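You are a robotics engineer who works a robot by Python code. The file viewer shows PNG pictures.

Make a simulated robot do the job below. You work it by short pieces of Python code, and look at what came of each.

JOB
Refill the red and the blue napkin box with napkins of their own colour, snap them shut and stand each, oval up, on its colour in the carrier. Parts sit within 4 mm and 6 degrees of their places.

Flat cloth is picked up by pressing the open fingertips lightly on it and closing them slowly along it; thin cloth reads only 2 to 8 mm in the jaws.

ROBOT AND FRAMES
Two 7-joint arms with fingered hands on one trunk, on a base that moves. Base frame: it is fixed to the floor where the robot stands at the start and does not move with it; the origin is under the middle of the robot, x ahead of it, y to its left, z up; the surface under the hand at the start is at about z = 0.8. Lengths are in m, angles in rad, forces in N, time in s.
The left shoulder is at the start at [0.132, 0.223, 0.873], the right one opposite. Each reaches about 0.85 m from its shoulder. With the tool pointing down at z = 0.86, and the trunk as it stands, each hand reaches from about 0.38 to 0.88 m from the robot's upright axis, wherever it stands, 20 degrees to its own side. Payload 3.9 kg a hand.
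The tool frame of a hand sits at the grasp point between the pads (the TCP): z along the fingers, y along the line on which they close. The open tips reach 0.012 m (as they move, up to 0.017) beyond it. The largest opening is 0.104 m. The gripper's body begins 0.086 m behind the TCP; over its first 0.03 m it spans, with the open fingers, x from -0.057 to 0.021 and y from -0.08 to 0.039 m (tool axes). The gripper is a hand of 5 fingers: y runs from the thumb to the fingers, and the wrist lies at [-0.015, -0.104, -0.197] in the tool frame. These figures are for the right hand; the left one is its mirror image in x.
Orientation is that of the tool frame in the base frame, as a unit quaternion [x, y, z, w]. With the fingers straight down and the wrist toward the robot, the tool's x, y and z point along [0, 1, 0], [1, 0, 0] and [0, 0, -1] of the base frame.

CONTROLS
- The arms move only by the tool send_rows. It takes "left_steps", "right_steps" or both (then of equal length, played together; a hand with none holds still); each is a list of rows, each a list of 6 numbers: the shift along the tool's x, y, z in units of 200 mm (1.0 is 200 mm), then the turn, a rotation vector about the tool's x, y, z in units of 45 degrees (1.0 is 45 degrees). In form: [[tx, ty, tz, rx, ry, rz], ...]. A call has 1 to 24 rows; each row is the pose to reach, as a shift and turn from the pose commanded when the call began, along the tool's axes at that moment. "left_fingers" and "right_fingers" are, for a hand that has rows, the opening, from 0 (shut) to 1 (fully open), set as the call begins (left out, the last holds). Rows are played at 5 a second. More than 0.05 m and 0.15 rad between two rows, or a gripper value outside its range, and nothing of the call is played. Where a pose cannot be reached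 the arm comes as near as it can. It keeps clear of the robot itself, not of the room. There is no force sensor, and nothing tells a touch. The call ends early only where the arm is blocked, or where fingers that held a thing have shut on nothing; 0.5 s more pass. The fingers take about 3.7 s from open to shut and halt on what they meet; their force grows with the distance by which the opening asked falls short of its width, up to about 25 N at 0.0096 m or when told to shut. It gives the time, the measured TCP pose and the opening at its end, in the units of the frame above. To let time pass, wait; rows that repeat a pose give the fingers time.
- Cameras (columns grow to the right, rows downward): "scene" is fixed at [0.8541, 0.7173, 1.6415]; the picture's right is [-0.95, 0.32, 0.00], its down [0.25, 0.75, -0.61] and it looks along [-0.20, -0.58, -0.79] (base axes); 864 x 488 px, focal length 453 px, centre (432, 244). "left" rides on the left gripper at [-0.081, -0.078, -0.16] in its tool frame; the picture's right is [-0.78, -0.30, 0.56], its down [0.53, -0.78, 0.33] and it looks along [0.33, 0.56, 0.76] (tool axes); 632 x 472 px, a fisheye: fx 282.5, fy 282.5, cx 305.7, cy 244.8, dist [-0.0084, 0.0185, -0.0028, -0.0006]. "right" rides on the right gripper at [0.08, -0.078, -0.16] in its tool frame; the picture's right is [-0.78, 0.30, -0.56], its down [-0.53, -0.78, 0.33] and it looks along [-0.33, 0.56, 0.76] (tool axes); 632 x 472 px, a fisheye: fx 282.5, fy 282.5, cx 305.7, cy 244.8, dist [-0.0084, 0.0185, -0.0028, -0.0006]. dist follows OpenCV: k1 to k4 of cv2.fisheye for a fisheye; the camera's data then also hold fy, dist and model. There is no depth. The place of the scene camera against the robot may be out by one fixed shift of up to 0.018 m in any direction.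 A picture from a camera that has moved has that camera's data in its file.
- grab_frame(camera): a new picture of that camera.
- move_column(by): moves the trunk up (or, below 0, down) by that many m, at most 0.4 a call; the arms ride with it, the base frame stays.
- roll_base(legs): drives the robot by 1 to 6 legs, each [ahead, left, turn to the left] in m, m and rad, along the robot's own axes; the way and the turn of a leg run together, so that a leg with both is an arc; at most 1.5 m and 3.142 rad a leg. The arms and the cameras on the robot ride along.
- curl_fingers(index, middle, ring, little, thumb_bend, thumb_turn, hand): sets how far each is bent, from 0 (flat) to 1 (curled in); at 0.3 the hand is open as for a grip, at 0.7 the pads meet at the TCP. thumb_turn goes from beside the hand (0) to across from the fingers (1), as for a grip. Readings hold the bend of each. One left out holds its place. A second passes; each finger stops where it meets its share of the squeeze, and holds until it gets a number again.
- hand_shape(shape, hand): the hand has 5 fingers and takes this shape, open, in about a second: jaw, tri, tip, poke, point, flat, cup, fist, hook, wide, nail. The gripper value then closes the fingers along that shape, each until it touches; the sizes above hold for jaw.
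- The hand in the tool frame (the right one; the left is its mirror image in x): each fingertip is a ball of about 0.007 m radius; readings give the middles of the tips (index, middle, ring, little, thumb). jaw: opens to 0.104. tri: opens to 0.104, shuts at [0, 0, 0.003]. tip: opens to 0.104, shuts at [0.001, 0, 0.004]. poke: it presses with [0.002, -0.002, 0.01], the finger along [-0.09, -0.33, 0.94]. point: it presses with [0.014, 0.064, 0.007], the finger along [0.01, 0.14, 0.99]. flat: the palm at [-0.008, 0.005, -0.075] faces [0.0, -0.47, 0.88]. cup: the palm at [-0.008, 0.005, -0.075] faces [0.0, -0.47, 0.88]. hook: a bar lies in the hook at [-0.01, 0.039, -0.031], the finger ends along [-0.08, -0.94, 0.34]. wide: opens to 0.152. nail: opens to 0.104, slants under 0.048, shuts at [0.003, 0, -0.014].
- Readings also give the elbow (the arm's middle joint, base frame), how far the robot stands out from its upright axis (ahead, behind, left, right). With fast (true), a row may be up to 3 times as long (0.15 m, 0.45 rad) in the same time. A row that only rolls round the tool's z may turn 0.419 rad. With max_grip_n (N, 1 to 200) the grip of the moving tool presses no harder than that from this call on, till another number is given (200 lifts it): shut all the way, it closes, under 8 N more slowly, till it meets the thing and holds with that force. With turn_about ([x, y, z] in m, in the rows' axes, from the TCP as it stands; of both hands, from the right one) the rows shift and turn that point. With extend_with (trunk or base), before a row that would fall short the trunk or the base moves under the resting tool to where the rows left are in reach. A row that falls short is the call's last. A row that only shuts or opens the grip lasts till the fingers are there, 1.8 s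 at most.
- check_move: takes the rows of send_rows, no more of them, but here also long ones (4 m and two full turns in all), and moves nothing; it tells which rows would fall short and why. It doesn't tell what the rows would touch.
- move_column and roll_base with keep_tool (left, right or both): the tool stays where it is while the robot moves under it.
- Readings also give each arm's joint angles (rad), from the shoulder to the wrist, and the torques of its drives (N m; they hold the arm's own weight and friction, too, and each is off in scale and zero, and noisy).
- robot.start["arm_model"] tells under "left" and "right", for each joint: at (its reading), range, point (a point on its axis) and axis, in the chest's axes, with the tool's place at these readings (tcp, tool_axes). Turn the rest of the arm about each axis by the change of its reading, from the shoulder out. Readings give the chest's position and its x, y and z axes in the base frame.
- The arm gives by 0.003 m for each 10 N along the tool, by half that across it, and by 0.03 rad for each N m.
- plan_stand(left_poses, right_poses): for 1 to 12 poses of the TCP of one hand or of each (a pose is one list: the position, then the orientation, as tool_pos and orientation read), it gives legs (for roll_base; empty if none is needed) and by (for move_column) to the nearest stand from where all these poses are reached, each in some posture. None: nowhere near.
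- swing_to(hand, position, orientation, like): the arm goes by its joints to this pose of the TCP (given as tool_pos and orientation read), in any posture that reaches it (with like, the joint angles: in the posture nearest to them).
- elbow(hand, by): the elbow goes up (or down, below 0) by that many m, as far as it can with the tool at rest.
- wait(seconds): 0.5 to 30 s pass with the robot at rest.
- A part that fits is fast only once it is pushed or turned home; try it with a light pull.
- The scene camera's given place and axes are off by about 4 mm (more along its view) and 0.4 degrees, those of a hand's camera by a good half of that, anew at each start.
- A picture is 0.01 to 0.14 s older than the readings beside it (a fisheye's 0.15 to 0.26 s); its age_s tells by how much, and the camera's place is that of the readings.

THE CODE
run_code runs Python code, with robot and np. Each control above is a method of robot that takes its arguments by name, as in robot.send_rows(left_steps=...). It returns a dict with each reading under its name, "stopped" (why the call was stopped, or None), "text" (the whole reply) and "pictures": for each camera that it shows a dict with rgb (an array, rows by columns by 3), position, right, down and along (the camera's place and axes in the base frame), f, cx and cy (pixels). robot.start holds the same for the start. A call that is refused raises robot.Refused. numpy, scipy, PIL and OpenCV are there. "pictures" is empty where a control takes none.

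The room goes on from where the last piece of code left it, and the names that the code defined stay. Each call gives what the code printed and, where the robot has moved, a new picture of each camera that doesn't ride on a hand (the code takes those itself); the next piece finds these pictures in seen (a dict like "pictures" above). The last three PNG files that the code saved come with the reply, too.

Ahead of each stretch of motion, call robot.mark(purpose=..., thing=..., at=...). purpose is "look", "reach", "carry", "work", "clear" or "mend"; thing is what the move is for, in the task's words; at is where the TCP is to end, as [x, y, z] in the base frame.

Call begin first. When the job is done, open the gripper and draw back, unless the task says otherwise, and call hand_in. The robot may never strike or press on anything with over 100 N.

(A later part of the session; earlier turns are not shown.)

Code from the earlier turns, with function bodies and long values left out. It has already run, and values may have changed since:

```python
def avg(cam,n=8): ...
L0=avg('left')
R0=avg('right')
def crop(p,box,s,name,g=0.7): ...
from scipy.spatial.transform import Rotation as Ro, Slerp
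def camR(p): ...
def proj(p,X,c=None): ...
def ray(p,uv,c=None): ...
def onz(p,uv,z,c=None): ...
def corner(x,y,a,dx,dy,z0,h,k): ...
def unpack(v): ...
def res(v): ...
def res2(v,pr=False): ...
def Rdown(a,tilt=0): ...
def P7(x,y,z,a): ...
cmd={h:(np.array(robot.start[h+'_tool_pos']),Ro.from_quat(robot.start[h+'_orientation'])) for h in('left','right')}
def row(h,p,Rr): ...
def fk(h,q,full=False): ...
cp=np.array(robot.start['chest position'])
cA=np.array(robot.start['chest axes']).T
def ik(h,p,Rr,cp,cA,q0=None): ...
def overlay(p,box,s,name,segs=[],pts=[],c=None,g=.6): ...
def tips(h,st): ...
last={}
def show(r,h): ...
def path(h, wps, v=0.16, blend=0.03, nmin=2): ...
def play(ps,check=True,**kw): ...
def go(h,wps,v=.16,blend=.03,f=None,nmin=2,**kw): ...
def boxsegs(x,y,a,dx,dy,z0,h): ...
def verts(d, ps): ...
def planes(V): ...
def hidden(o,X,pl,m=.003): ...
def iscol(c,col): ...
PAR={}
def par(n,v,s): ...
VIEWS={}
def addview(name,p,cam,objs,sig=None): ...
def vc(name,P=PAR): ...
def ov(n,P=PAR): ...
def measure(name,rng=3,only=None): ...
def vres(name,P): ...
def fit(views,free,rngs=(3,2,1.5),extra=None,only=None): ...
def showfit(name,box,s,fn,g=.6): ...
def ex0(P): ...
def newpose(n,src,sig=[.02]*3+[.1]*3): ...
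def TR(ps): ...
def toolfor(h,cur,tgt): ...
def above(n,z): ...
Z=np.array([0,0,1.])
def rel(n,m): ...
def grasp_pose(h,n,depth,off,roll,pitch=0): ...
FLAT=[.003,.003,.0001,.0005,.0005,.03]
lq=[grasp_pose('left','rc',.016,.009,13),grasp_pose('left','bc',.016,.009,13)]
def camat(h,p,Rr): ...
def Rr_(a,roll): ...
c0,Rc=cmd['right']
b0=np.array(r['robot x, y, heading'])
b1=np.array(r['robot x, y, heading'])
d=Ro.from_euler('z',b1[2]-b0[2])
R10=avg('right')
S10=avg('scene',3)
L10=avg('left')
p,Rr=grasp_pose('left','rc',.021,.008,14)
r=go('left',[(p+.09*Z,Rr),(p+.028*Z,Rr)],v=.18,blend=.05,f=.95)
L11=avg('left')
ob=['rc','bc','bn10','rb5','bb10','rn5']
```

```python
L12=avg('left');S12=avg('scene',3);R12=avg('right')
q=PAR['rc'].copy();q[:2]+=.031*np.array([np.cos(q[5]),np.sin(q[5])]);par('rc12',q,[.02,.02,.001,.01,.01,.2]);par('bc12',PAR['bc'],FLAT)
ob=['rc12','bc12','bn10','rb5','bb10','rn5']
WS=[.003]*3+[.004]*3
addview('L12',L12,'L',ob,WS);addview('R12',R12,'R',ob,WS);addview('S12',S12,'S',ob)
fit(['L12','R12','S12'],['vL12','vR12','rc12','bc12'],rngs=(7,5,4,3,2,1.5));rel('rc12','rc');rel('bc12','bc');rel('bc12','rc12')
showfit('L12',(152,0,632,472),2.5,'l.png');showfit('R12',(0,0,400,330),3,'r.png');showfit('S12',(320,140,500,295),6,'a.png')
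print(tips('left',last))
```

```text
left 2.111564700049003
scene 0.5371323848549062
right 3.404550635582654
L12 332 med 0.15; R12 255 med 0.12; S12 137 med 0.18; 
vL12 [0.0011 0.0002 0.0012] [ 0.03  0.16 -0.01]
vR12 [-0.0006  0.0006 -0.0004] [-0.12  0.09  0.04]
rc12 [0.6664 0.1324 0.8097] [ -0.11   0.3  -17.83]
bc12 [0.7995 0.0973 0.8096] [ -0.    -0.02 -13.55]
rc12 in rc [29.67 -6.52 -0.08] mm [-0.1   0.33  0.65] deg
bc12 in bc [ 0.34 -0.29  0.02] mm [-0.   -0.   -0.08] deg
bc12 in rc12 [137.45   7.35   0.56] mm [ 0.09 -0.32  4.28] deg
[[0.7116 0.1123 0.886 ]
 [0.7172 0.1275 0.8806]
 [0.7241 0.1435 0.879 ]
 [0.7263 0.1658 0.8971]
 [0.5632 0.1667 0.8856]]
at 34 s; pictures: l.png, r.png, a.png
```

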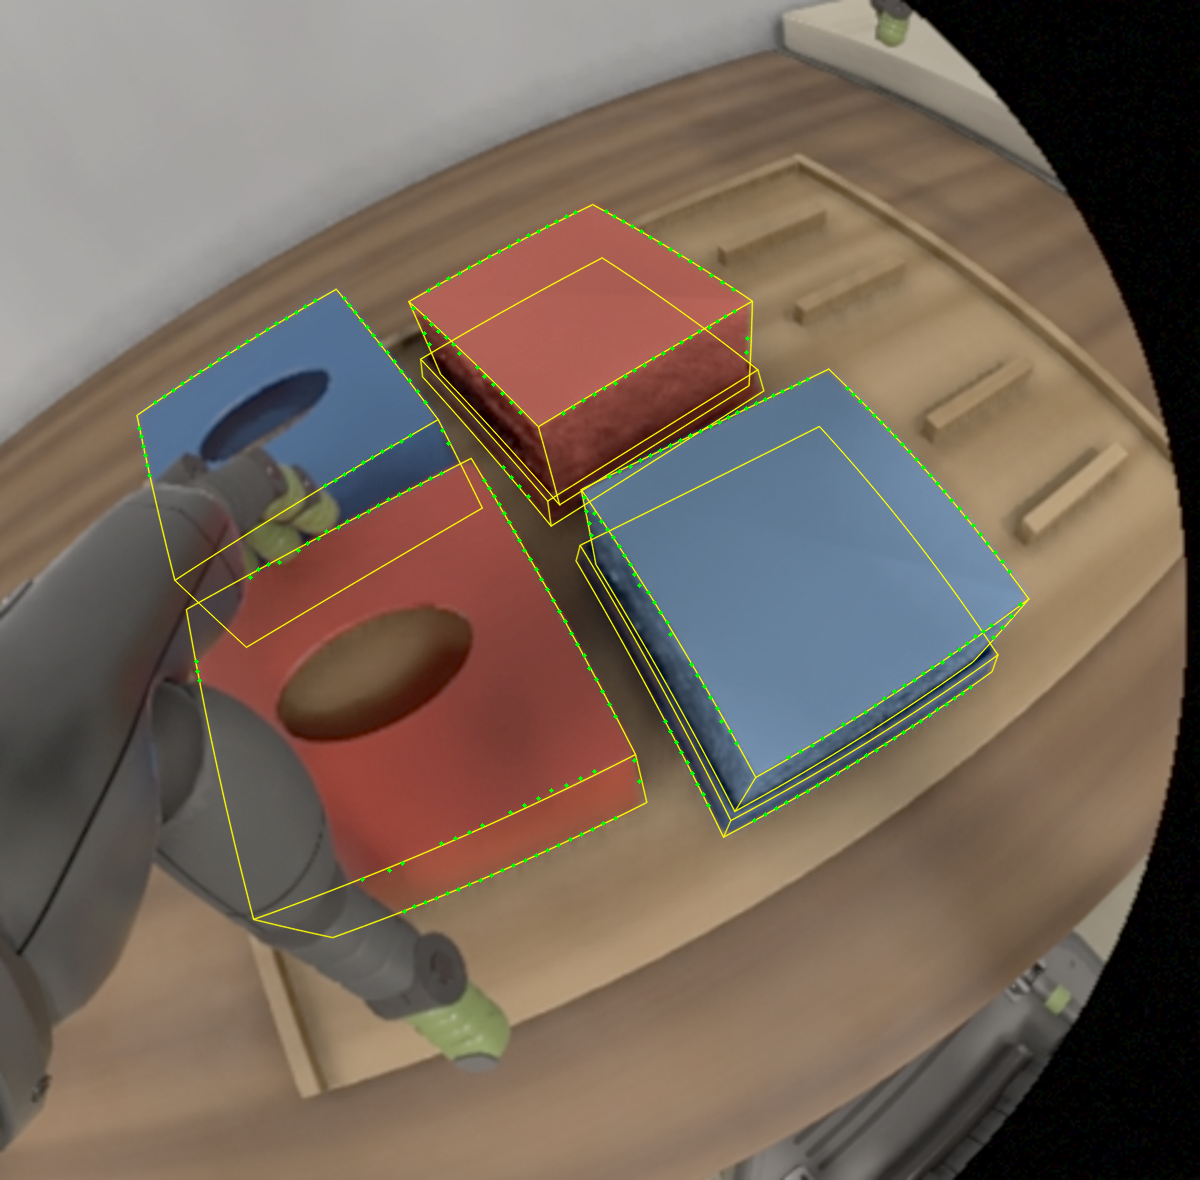

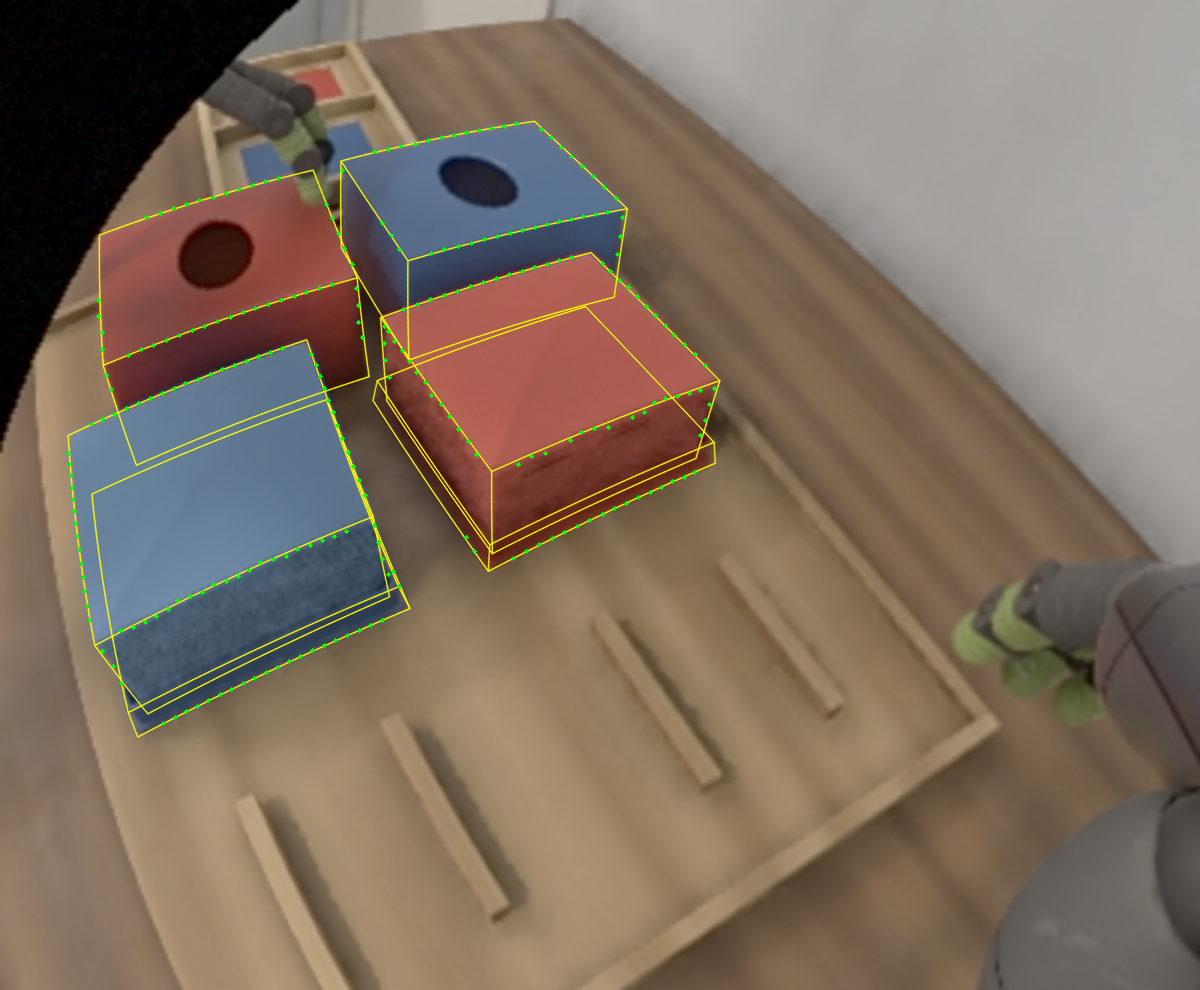

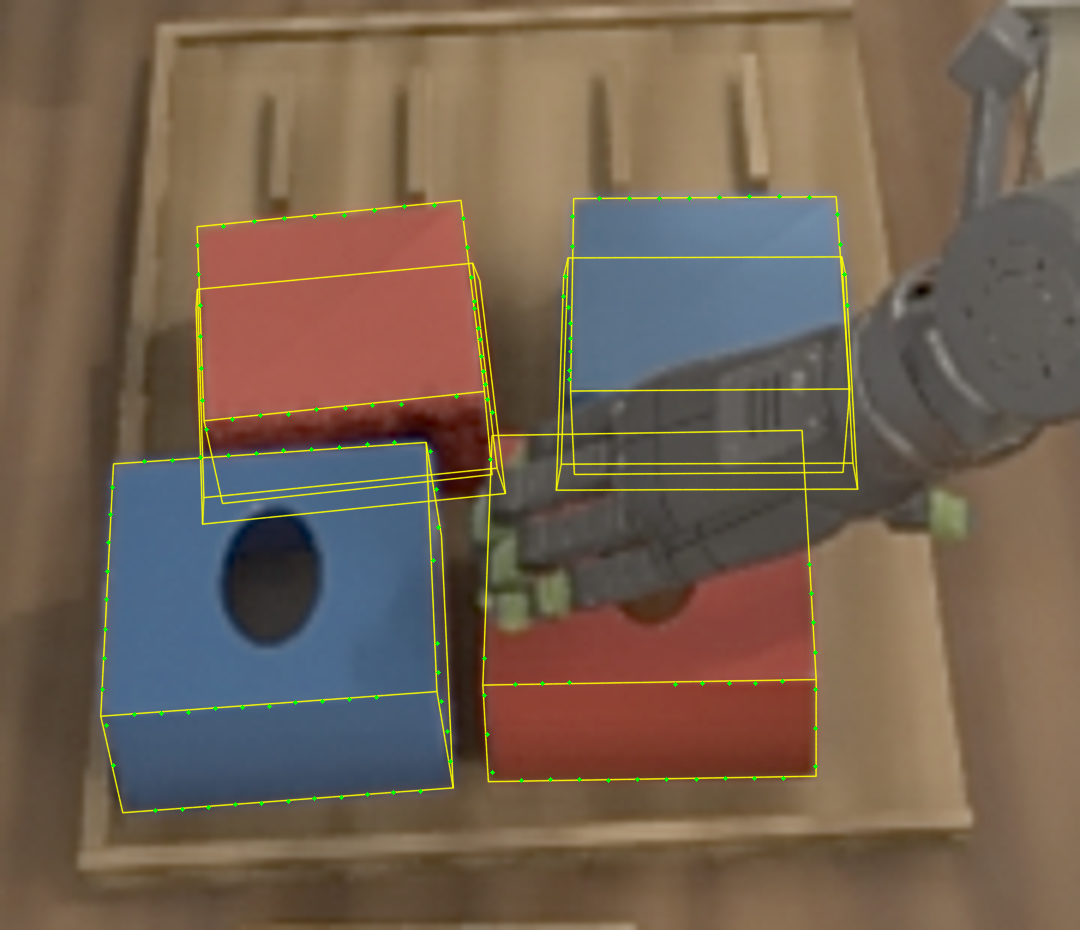

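```python
PAR['rc12'][3:5]=0
a=PAR['rc12'][5];ex=np.array([np.cos(a),np.sin(a),0])
p,Rr=grasp_pose('left','rc12',.021,.009,14)
robot.mark(purpose='reach',thing='red box cover',at=[float(x) for x in p-.022*ex])
p1=p-.0075*ex;p1[2]=.878
r=play({'left':[(cmd['left'][0]*.7+p1*.3+.004*Z,Rr),(cmd['left'][0]*.25+p1*.75+.003*Z,Rr),(p1,Rr)]},left_fingers=.88)
L13=avg('left');S13=avg('scene',3);R13=avg('right')
par('rc13',PAR['rc12'],[.02,.02,.0005,.001,.001,.2]);ob=['rc13','bc12','bn10','rb5','bb10','rn5']
addview('L13',L13,'L',ob,WS);addview('R13',R13,'R',ob,WS);addview('S13',S13,'S',ob)
fit(['L13','R13','S13'],['vL13','vR13','rc13'],rngs=(5,3,2,1.5));rel('rc13','rc12')
def truetips(view,h='left'):
    v=VIEWS[view];Rm=camR(v['p']);c=PAR['v'+view];o=np.array(v['p']['position'])
    return o+Rm@c[:3]+Ro.from_rotvec(Rm@c[3:]).apply(tips(h,last)-o)
def inframe(n,X): p0,r0=TR(PAR[n]);return (r0.inv().apply(X-p0)*1000).round(1)
print(inframe('rc13',truetips('L13')),inframe('bc12',truetips('L13')),inframe('rc13',tips('left',last)))
showfit('L13',(152,0,632,472),2.5,'l.png');overlay(R13,(60,10,180,130),9,'r.png',[],truetips('L13'),vc('R13'))
```

```text
left stop None t 35.3 pos [0.6569, 0.1257, 0.8781] cmd [0.6575 0.1259 0.878 ] yaw -17.81 roterr [0.13 0.17 0.02] w 0.1365
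  q [2.402, 0.86, -1.365, 1.988, 1.637, -1.335, 0.981] tau [11.59, -2.34, 5.72, -2.84, -0.55, 0.72, 0.0] chest [0.2182, 0.0186, 0.8883]
  tips [[-0.0059, 0.0713, -0.0059], [0.0108, 0.0736, -0.0057], [0.0273, 0.0738, -0.0092], [0.0434, 0.0699, -0.029], [0.0, -0.0737, -0.0071]] bend [0.23, 0.22, 0.2, 0.11, 0.0, 1.0]
left 4.332330260956614
scene 0.5379090405847019
right 2.686469001603187
L13 343 med 0.14; R13 255 med 0.11; S13 136 med 0.19; 
vL13 [-0.0003 -0.0014  0.001 ] [0.03 0.1  0.14]
vR13 [-0.0006  0.0008  0.0001] [-0.11  0.08  0.08]
rc13 [0.6666 0.1324 0.8098] [ -0.01   0.01 -17.9 ]
rc13 in rc12 [0.18 0.03 0.08] mm [-0.01  0.01 -0.07] deg
[[ 65.9 -14.3  75. ]
 [ 68.2   1.9  70.7]
 [ 68.4  18.7  70.2]
 [ 64.6  39.1  85.5]
 [-79.1  -8.   75.3]] [[ -72.8  -16.3   75.2]
 [ -69.3   -0.3   71. ]
 [ -67.8   16.5   70.4]
 [ -70.    37.1   85.8]
 [-216.9    0.9   75.6]] [[ 64.1 -13.6  75.2]
 [ 66.4   2.6  71. ]
 [ 66.6  19.5  70.4]
 [ 62.7  39.8  85.8]
 [-80.9  -7.8  75.4]]
at 35 s; pictures: scene, l.png, r.png
```

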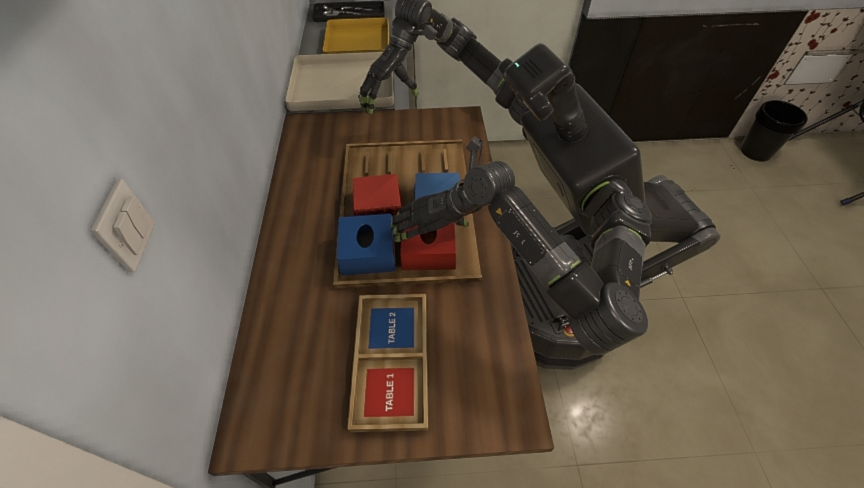

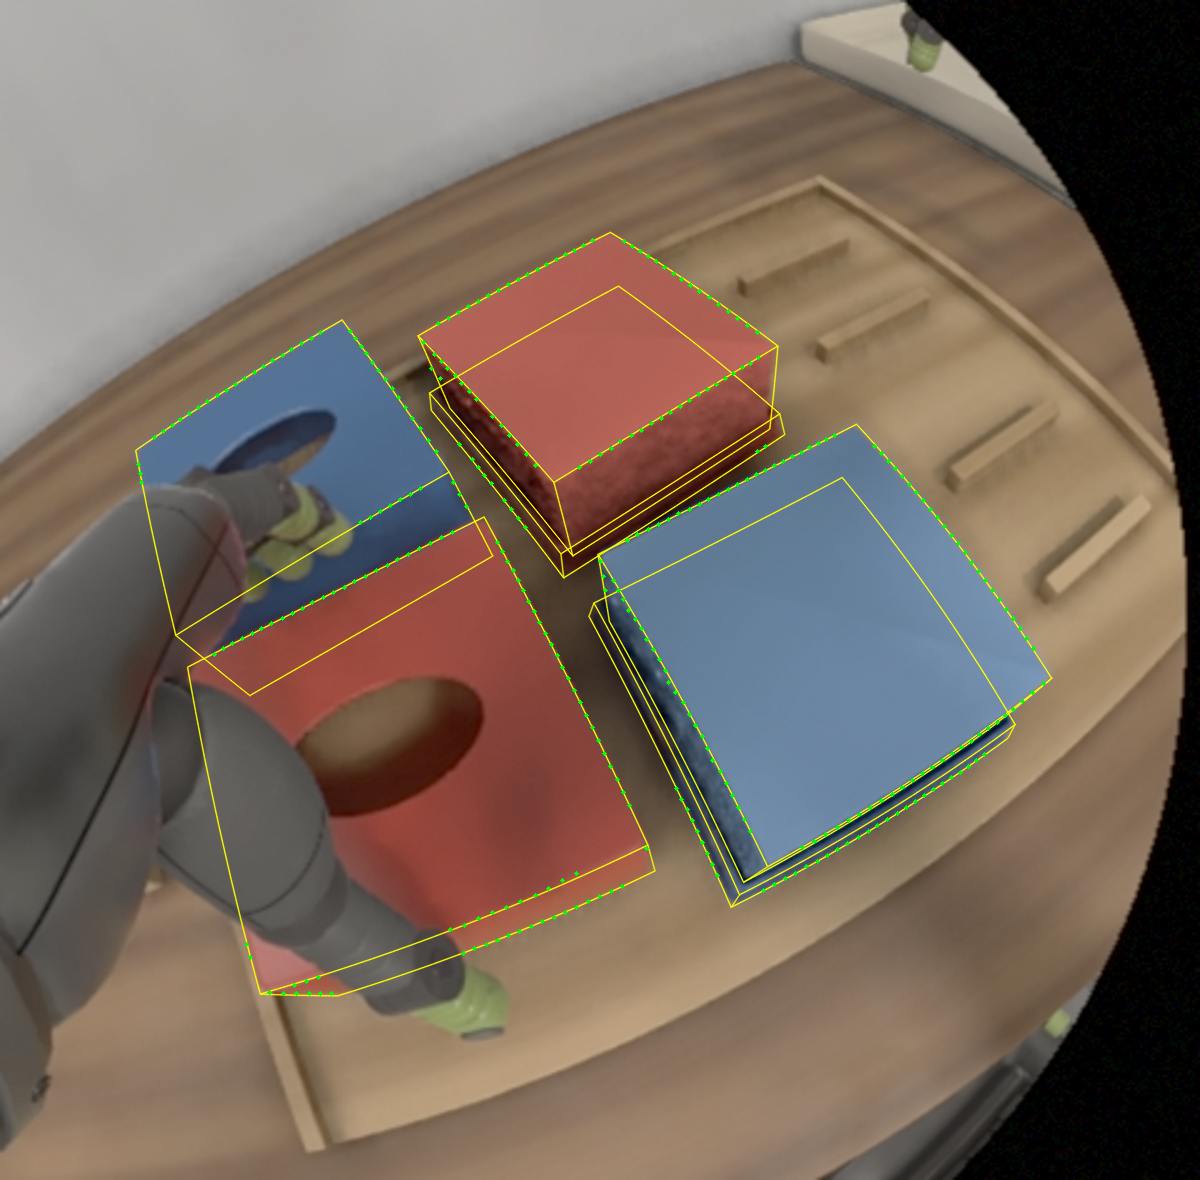

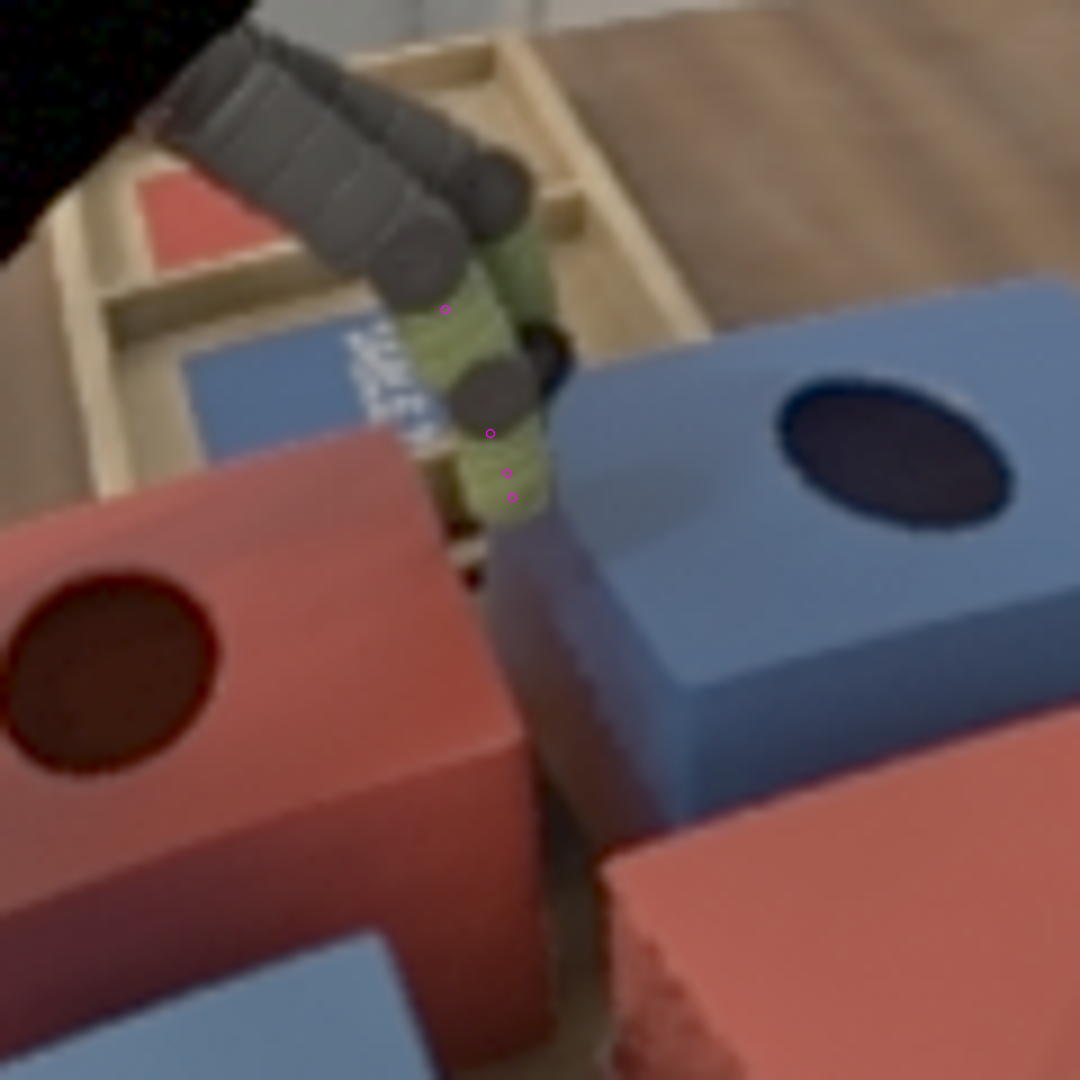

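```python
c0=cmd['left'][0]
r=go('left',[(c0-.020*Z+.0003*ex,Rr),(c0-.031*Z-.006*ex,Rr)],v=.04,blend=.004)
def snap3(k,ob,free,rngs=(5,3,2,1.5),noocc=[]):
    for c,cam,n in(('L','left',8),('R','right',8),('S','scene',2)):
        fs=[robot.grab_frame(camera=cam)['pictures'][cam] for _ in range(n)]
        q=dict(fs[0]);q['fl']=np.mean([f['rgb'] for f in fs],0);q['rgb']=np.clip(q['fl']+.5,0,255).astype(np.uint8)
        addview(c+str(k),q,c,ob,None if c=='S' else WS);VIEWS[c+str(k)]['noocc']=noocc
    fit([c+str(k) for c in'LRS'],['vL%d'%k,'vR%d'%k]+free,rngs=rngs)
q=PAR['rc13'].copy();q[:3]-=.006*ex;newpose('rc14',q);par('bc14',PAR['bc12'],FLAT)
snap3(14,['rc14','bc14','bn10','rb5','bb10','rn5'],['rc14','bc14'],(7,5,3,2,1.5));rel('rc14','rc13');rel('bc14','bc12')
print(inframe('rc14',truetips('L14')))
showfit('L14',(152,0,632,472),2.5,'l.png');showfit('R14',(0,0,260,260),4,'r.png')
```

```text
left stop None t 37.2 pos [0.6513, 0.1274, 0.8476] cmd [0.6518 0.1277 0.847 ] yaw -17.95 roterr [ 0.26 -0.03 -0.12] w 0.1329
  q [2.344, 0.899, -1.381, 2.066, 1.574, -1.29, 1.016] tau [10.73, -1.99, 4.97, -1.8, -0.33, 0.46, 0.04] chest [0.2181, 0.0185, 0.8884]
  tips [[-0.006, 0.0738, -0.0065], [0.011, 0.0739, -0.0057], [0.0273, 0.0738, -0.0092], [0.0449, 0.0709, -0.0316], [0.0, -0.0737, -0.0071]] bend [0.21, 0.22, 0.2, 0.09, 0.0, 1.0]
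L14 343 med 0.18; R14 254 med 0.12; S14 143 med 0.16; 
vL14 [-0.      0.0001  0.0009] [ 0.03  0.22 -0.01]
vR14 [-0.0009  0.0008 -0.0006] [-0.09  0.11  0.05]
rc14 [0.6603 0.1343 0.8096] [ -0.17   0.04 -18.26]
bc14 [0.7996 0.0973 0.8096] [ -0.01  -0.02 -13.63]
rc14 in rc13 [-6.57 -0.15 -0.26] mm [-0.16  0.04 -0.36] deg
bc14 in bc12 [ 0.03 -0.06  0.02] mm [-0.   -0.   -0.09] deg
[[ 67.7 -14.   44.7]
 [ 67.7   2.3  39.8]
 [ 67.6  19.   39.4]
 [ 64.6  41.4  56.9]
 [-79.8  -8.5  44. ]]
at 37 s; pictures: scene, l.png, r.png
```

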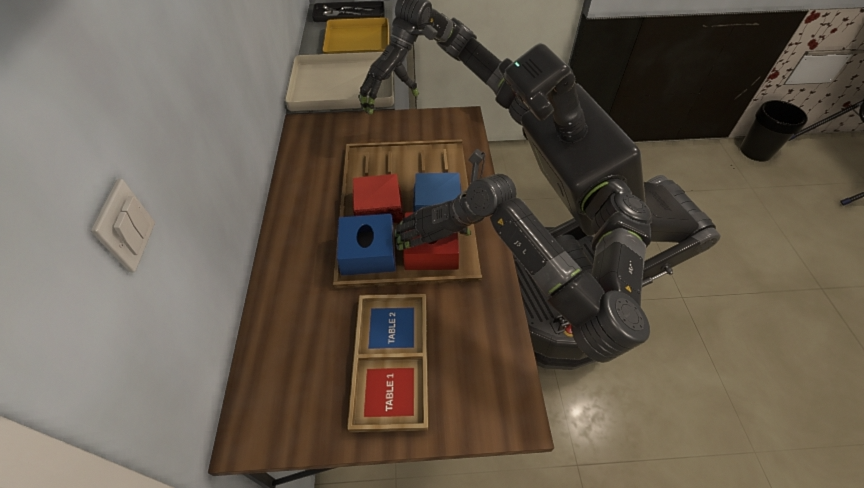

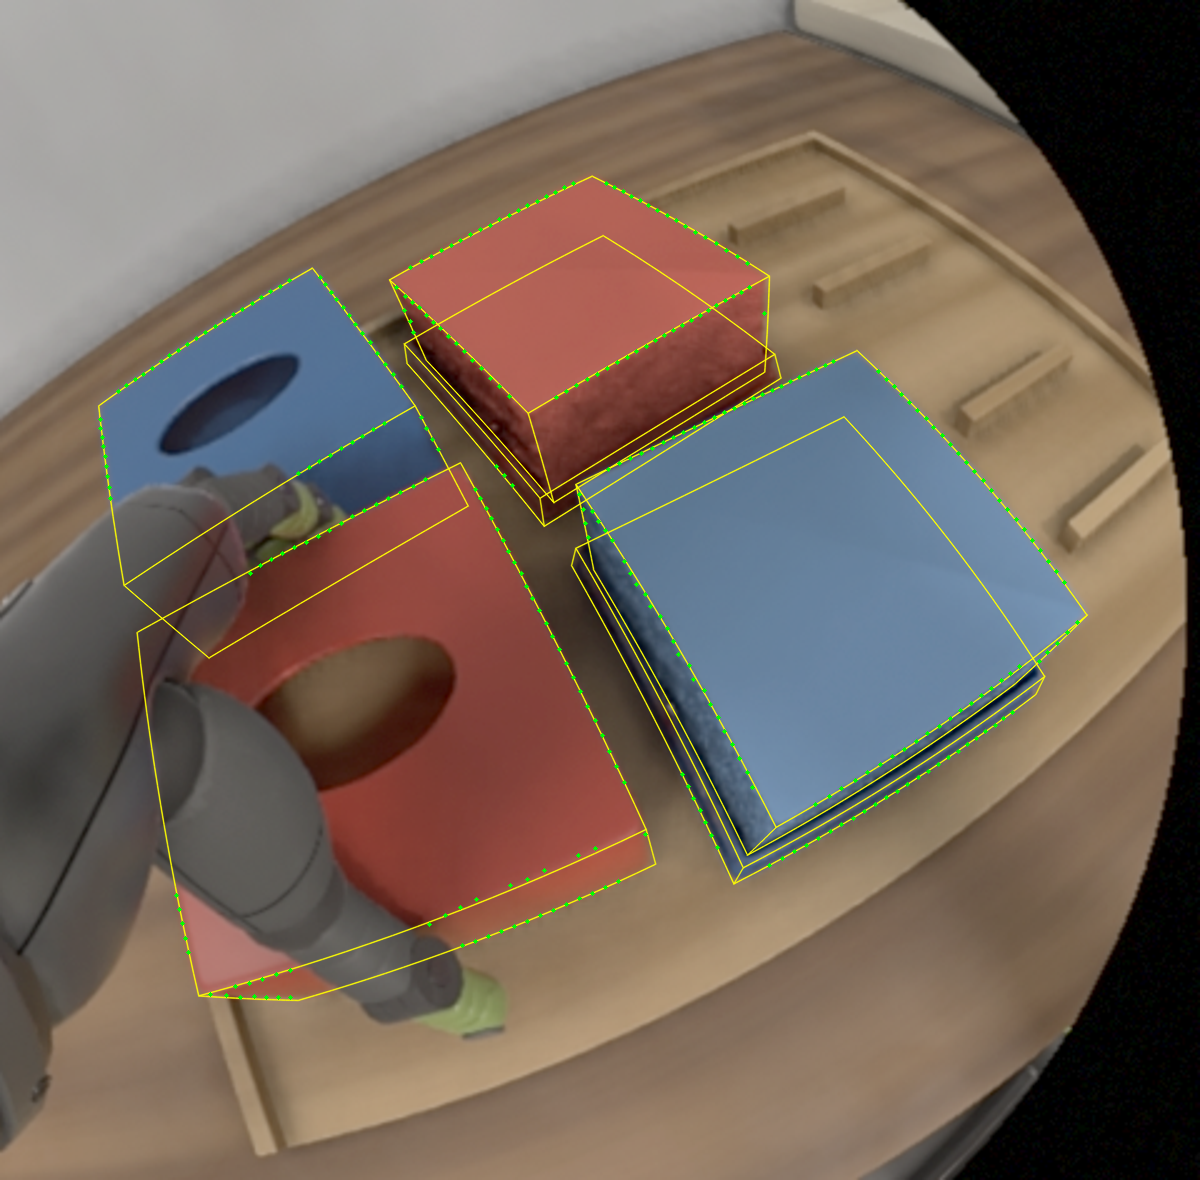

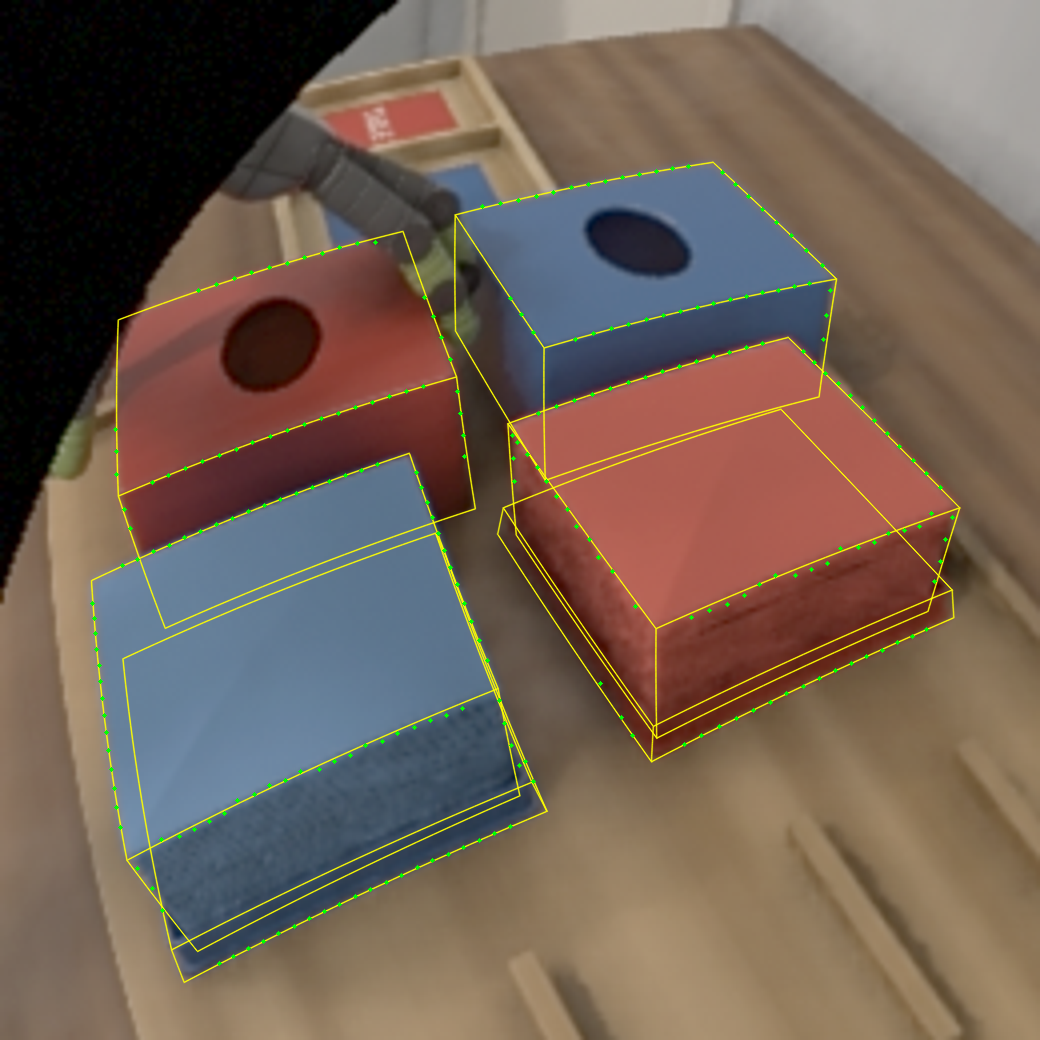

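```python
c0,Rc=cmd['left']
r=play({'left':[(c0-.002*Z,Rc)]*5},left_fingers=.64,max_grip_n=20)
q=PAR['rc14'].copy();q[:3]-=.003*ex;newpose('rc15',q)
snap3(15,['rc15','bc14','bn10','rb5','bb10','rn5'],['rc15'],(7,5,3,2,1.5));rel('rc15','rc14')
print(inframe('rc15',truetips('L15')))
showfit('L15',(152,0,632,472),2.5,'l.png');showfit('R15',(0,0,260,260),4,'r.png')
```

```text
left stop None t 38.6 pos [0.6507, 0.1279, 0.847] cmd [0.6518 0.1277 0.845 ] yaw -17.88 roterr [ 0.1   0.   -0.05] w 0.1235
  q [2.342, 0.899, -1.381, 2.065, 1.573, -1.288, 1.012] tau [9.74, -1.42, 4.15, -1.15, 0.03, 0.12, -0.05] chest [0.218, 0.0185, 0.8883]
  tips [[-0.0064, 0.0667, -0.0031], [0.0103, 0.0664, -0.0002], [0.0272, 0.0668, -0.0041], [0.0433, 0.0697, -0.0283], [-0.0005, -0.063, -0.002]] bend [0.27, 0.27, 0.25, 0.13, 0.06, 0.99]
L15 351 med 0.16; R15 254 med 0.12; S15 146 med 0.16; 
vL15 [0.0009 0.0001 0.001 ] [-0.08  0.19  0.11]
vR15 [-0.0007  0.0008 -0.0005] [-0.09  0.1   0.06]
rc15 [0.6569 0.1346 0.8096] [ -0.14  -0.13 -17.  ]
rc15 in rc14 [-3.34 -0.8   0.06] mm [ 0.03 -0.18  1.25] deg
[[ 62.5 -15.9  40.1]
 [ 62.4  -0.4  33.3]
 [ 63.1  16.9  33. ]
 [ 66.5  38.3  52.7]
 [-67.1  -8.1  38.4]]
at 39 s; pictures: scene, l.png, r.png
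```

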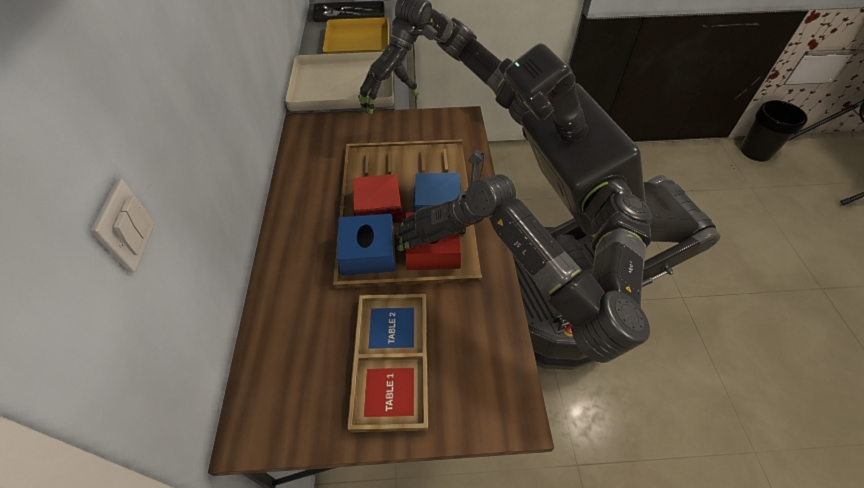

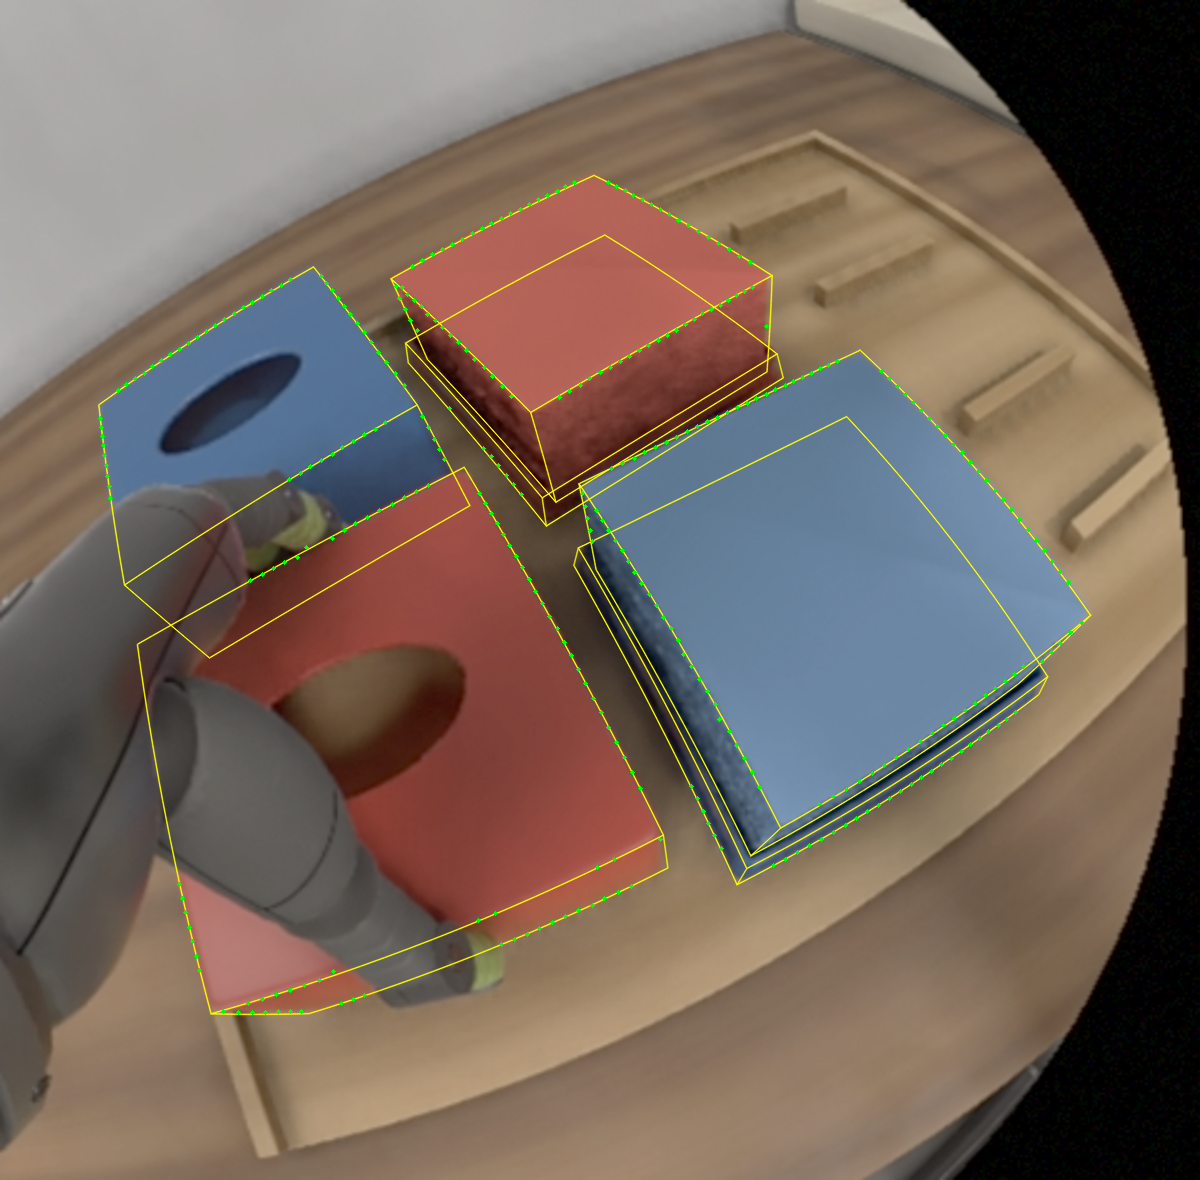

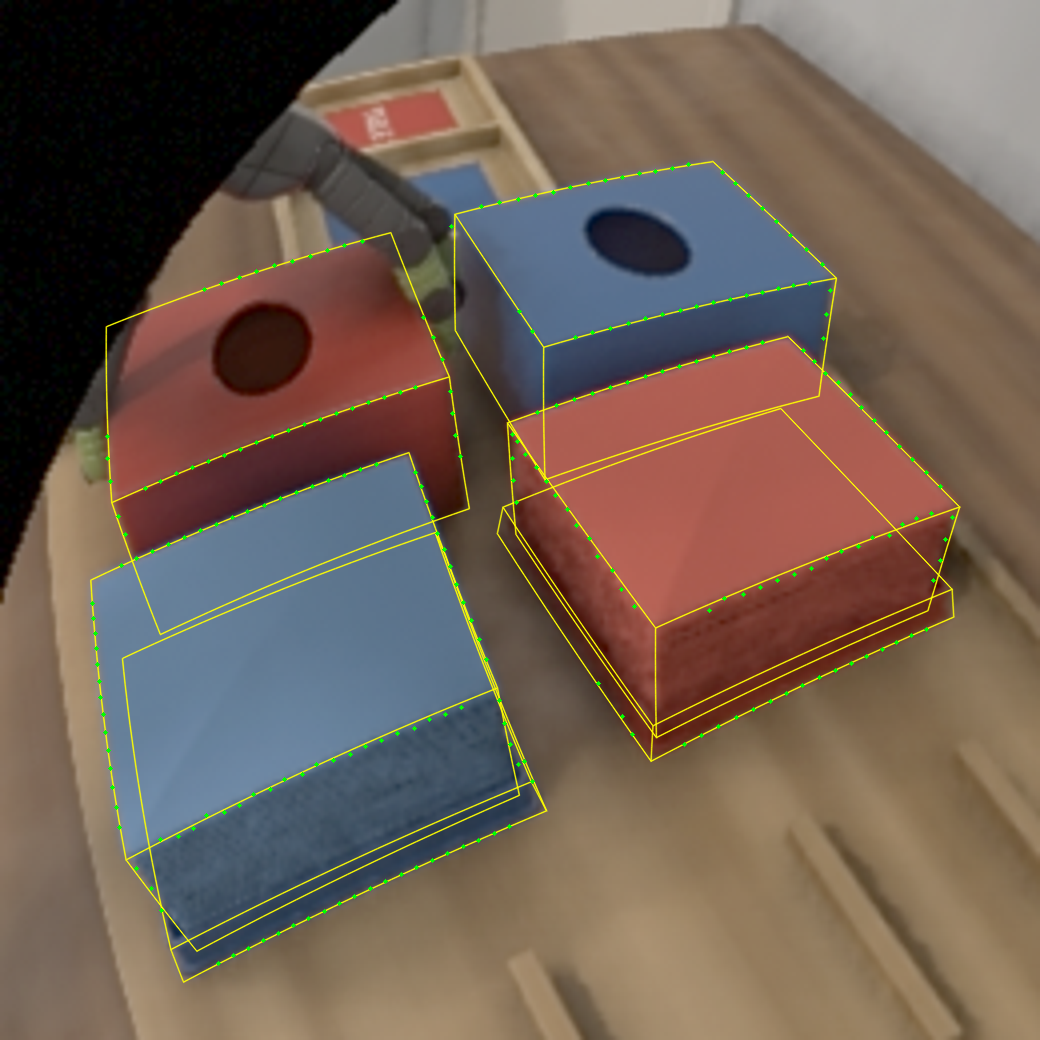

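```python
tg=above('rb5',.875);p,Rr=toolfor('left',PAR['rc15'],tg)
robot.mark(purpose='carry',thing='red box cover',at=[float(x) for x in p-.06*Z])
r=go('left',[(cmd['left'][0]+.088*Z,cmd['left'][1]),(p+.02*Z,Rr),(p,Rr)],v=.15,blend=.025)
newpose('rc16',tg,[.02]*3+[.2]*3)
snap3(16,['rc16','bc14','bn10','rb5','bb10','rn5'],['rc16'],(8,6,4,3,2,1.5));rel('rc16','rb5')
print(inframe('rc16',truetips('L16')))
showfit('L16',(152,0,632,472),2.5,'l.png');showfit('R16',(60,20,300,240),5,'r.png');showfit('S16',(320,140,500,295),6,'a.png')
```

```text
left stop None t 41.4 pos [0.7397, -0.0383, 0.9118] cmd [ 0.7398 -0.0378  0.9104] yaw -12.21 roterr [ 0.23  0.08 -0.16] w 0.1229
  q [2.468, 0.281, -1.45, 1.452, 1.531, -1.332, 1.115] tau [15.38, 1.45, 6.09, -2.27, -0.68, 0.7, 0.02] chest [0.2199, 0.0191, 0.8881]
  tips [[-0.0064, 0.0667, -0.0031], [0.0105, 0.0656, 0.0001], [0.0271, 0.0657, -0.0037], [0.0436, 0.0675, -0.0259], [-0.0003, -0.0643, -0.0018]] bend [0.28, 0.27, 0.26, 0.18, 0.1, 0.98]
L16 160 med 0.17; R16 215 med 0.16; S16 123 med 0.22; 
vL16 [ 0.0011 -0.0011 -0.002 ] [ 0.11 -0.05  0.19]
vR16 [0.0003 0.0012 0.0004] [-0.05 -0.07  0.08]
rc16 [ 0.7415 -0.0306  0.8764] [  1.05   1.09 -11.51]
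rc16 in rb5 [-2.55 -0.81 66.53] mm [ 1.04  1.08 -0.29] deg
[[ 65.4 -15.3  43.2]
 [ 64.6   0.3  35.8]
 [ 65.   17.3  35.3]
 [ 66.8  38.8  52.7]
 [-65.5  -7.8  38.3]]
at 41 s; pictures: scene, l.png, r.png, a.png
```

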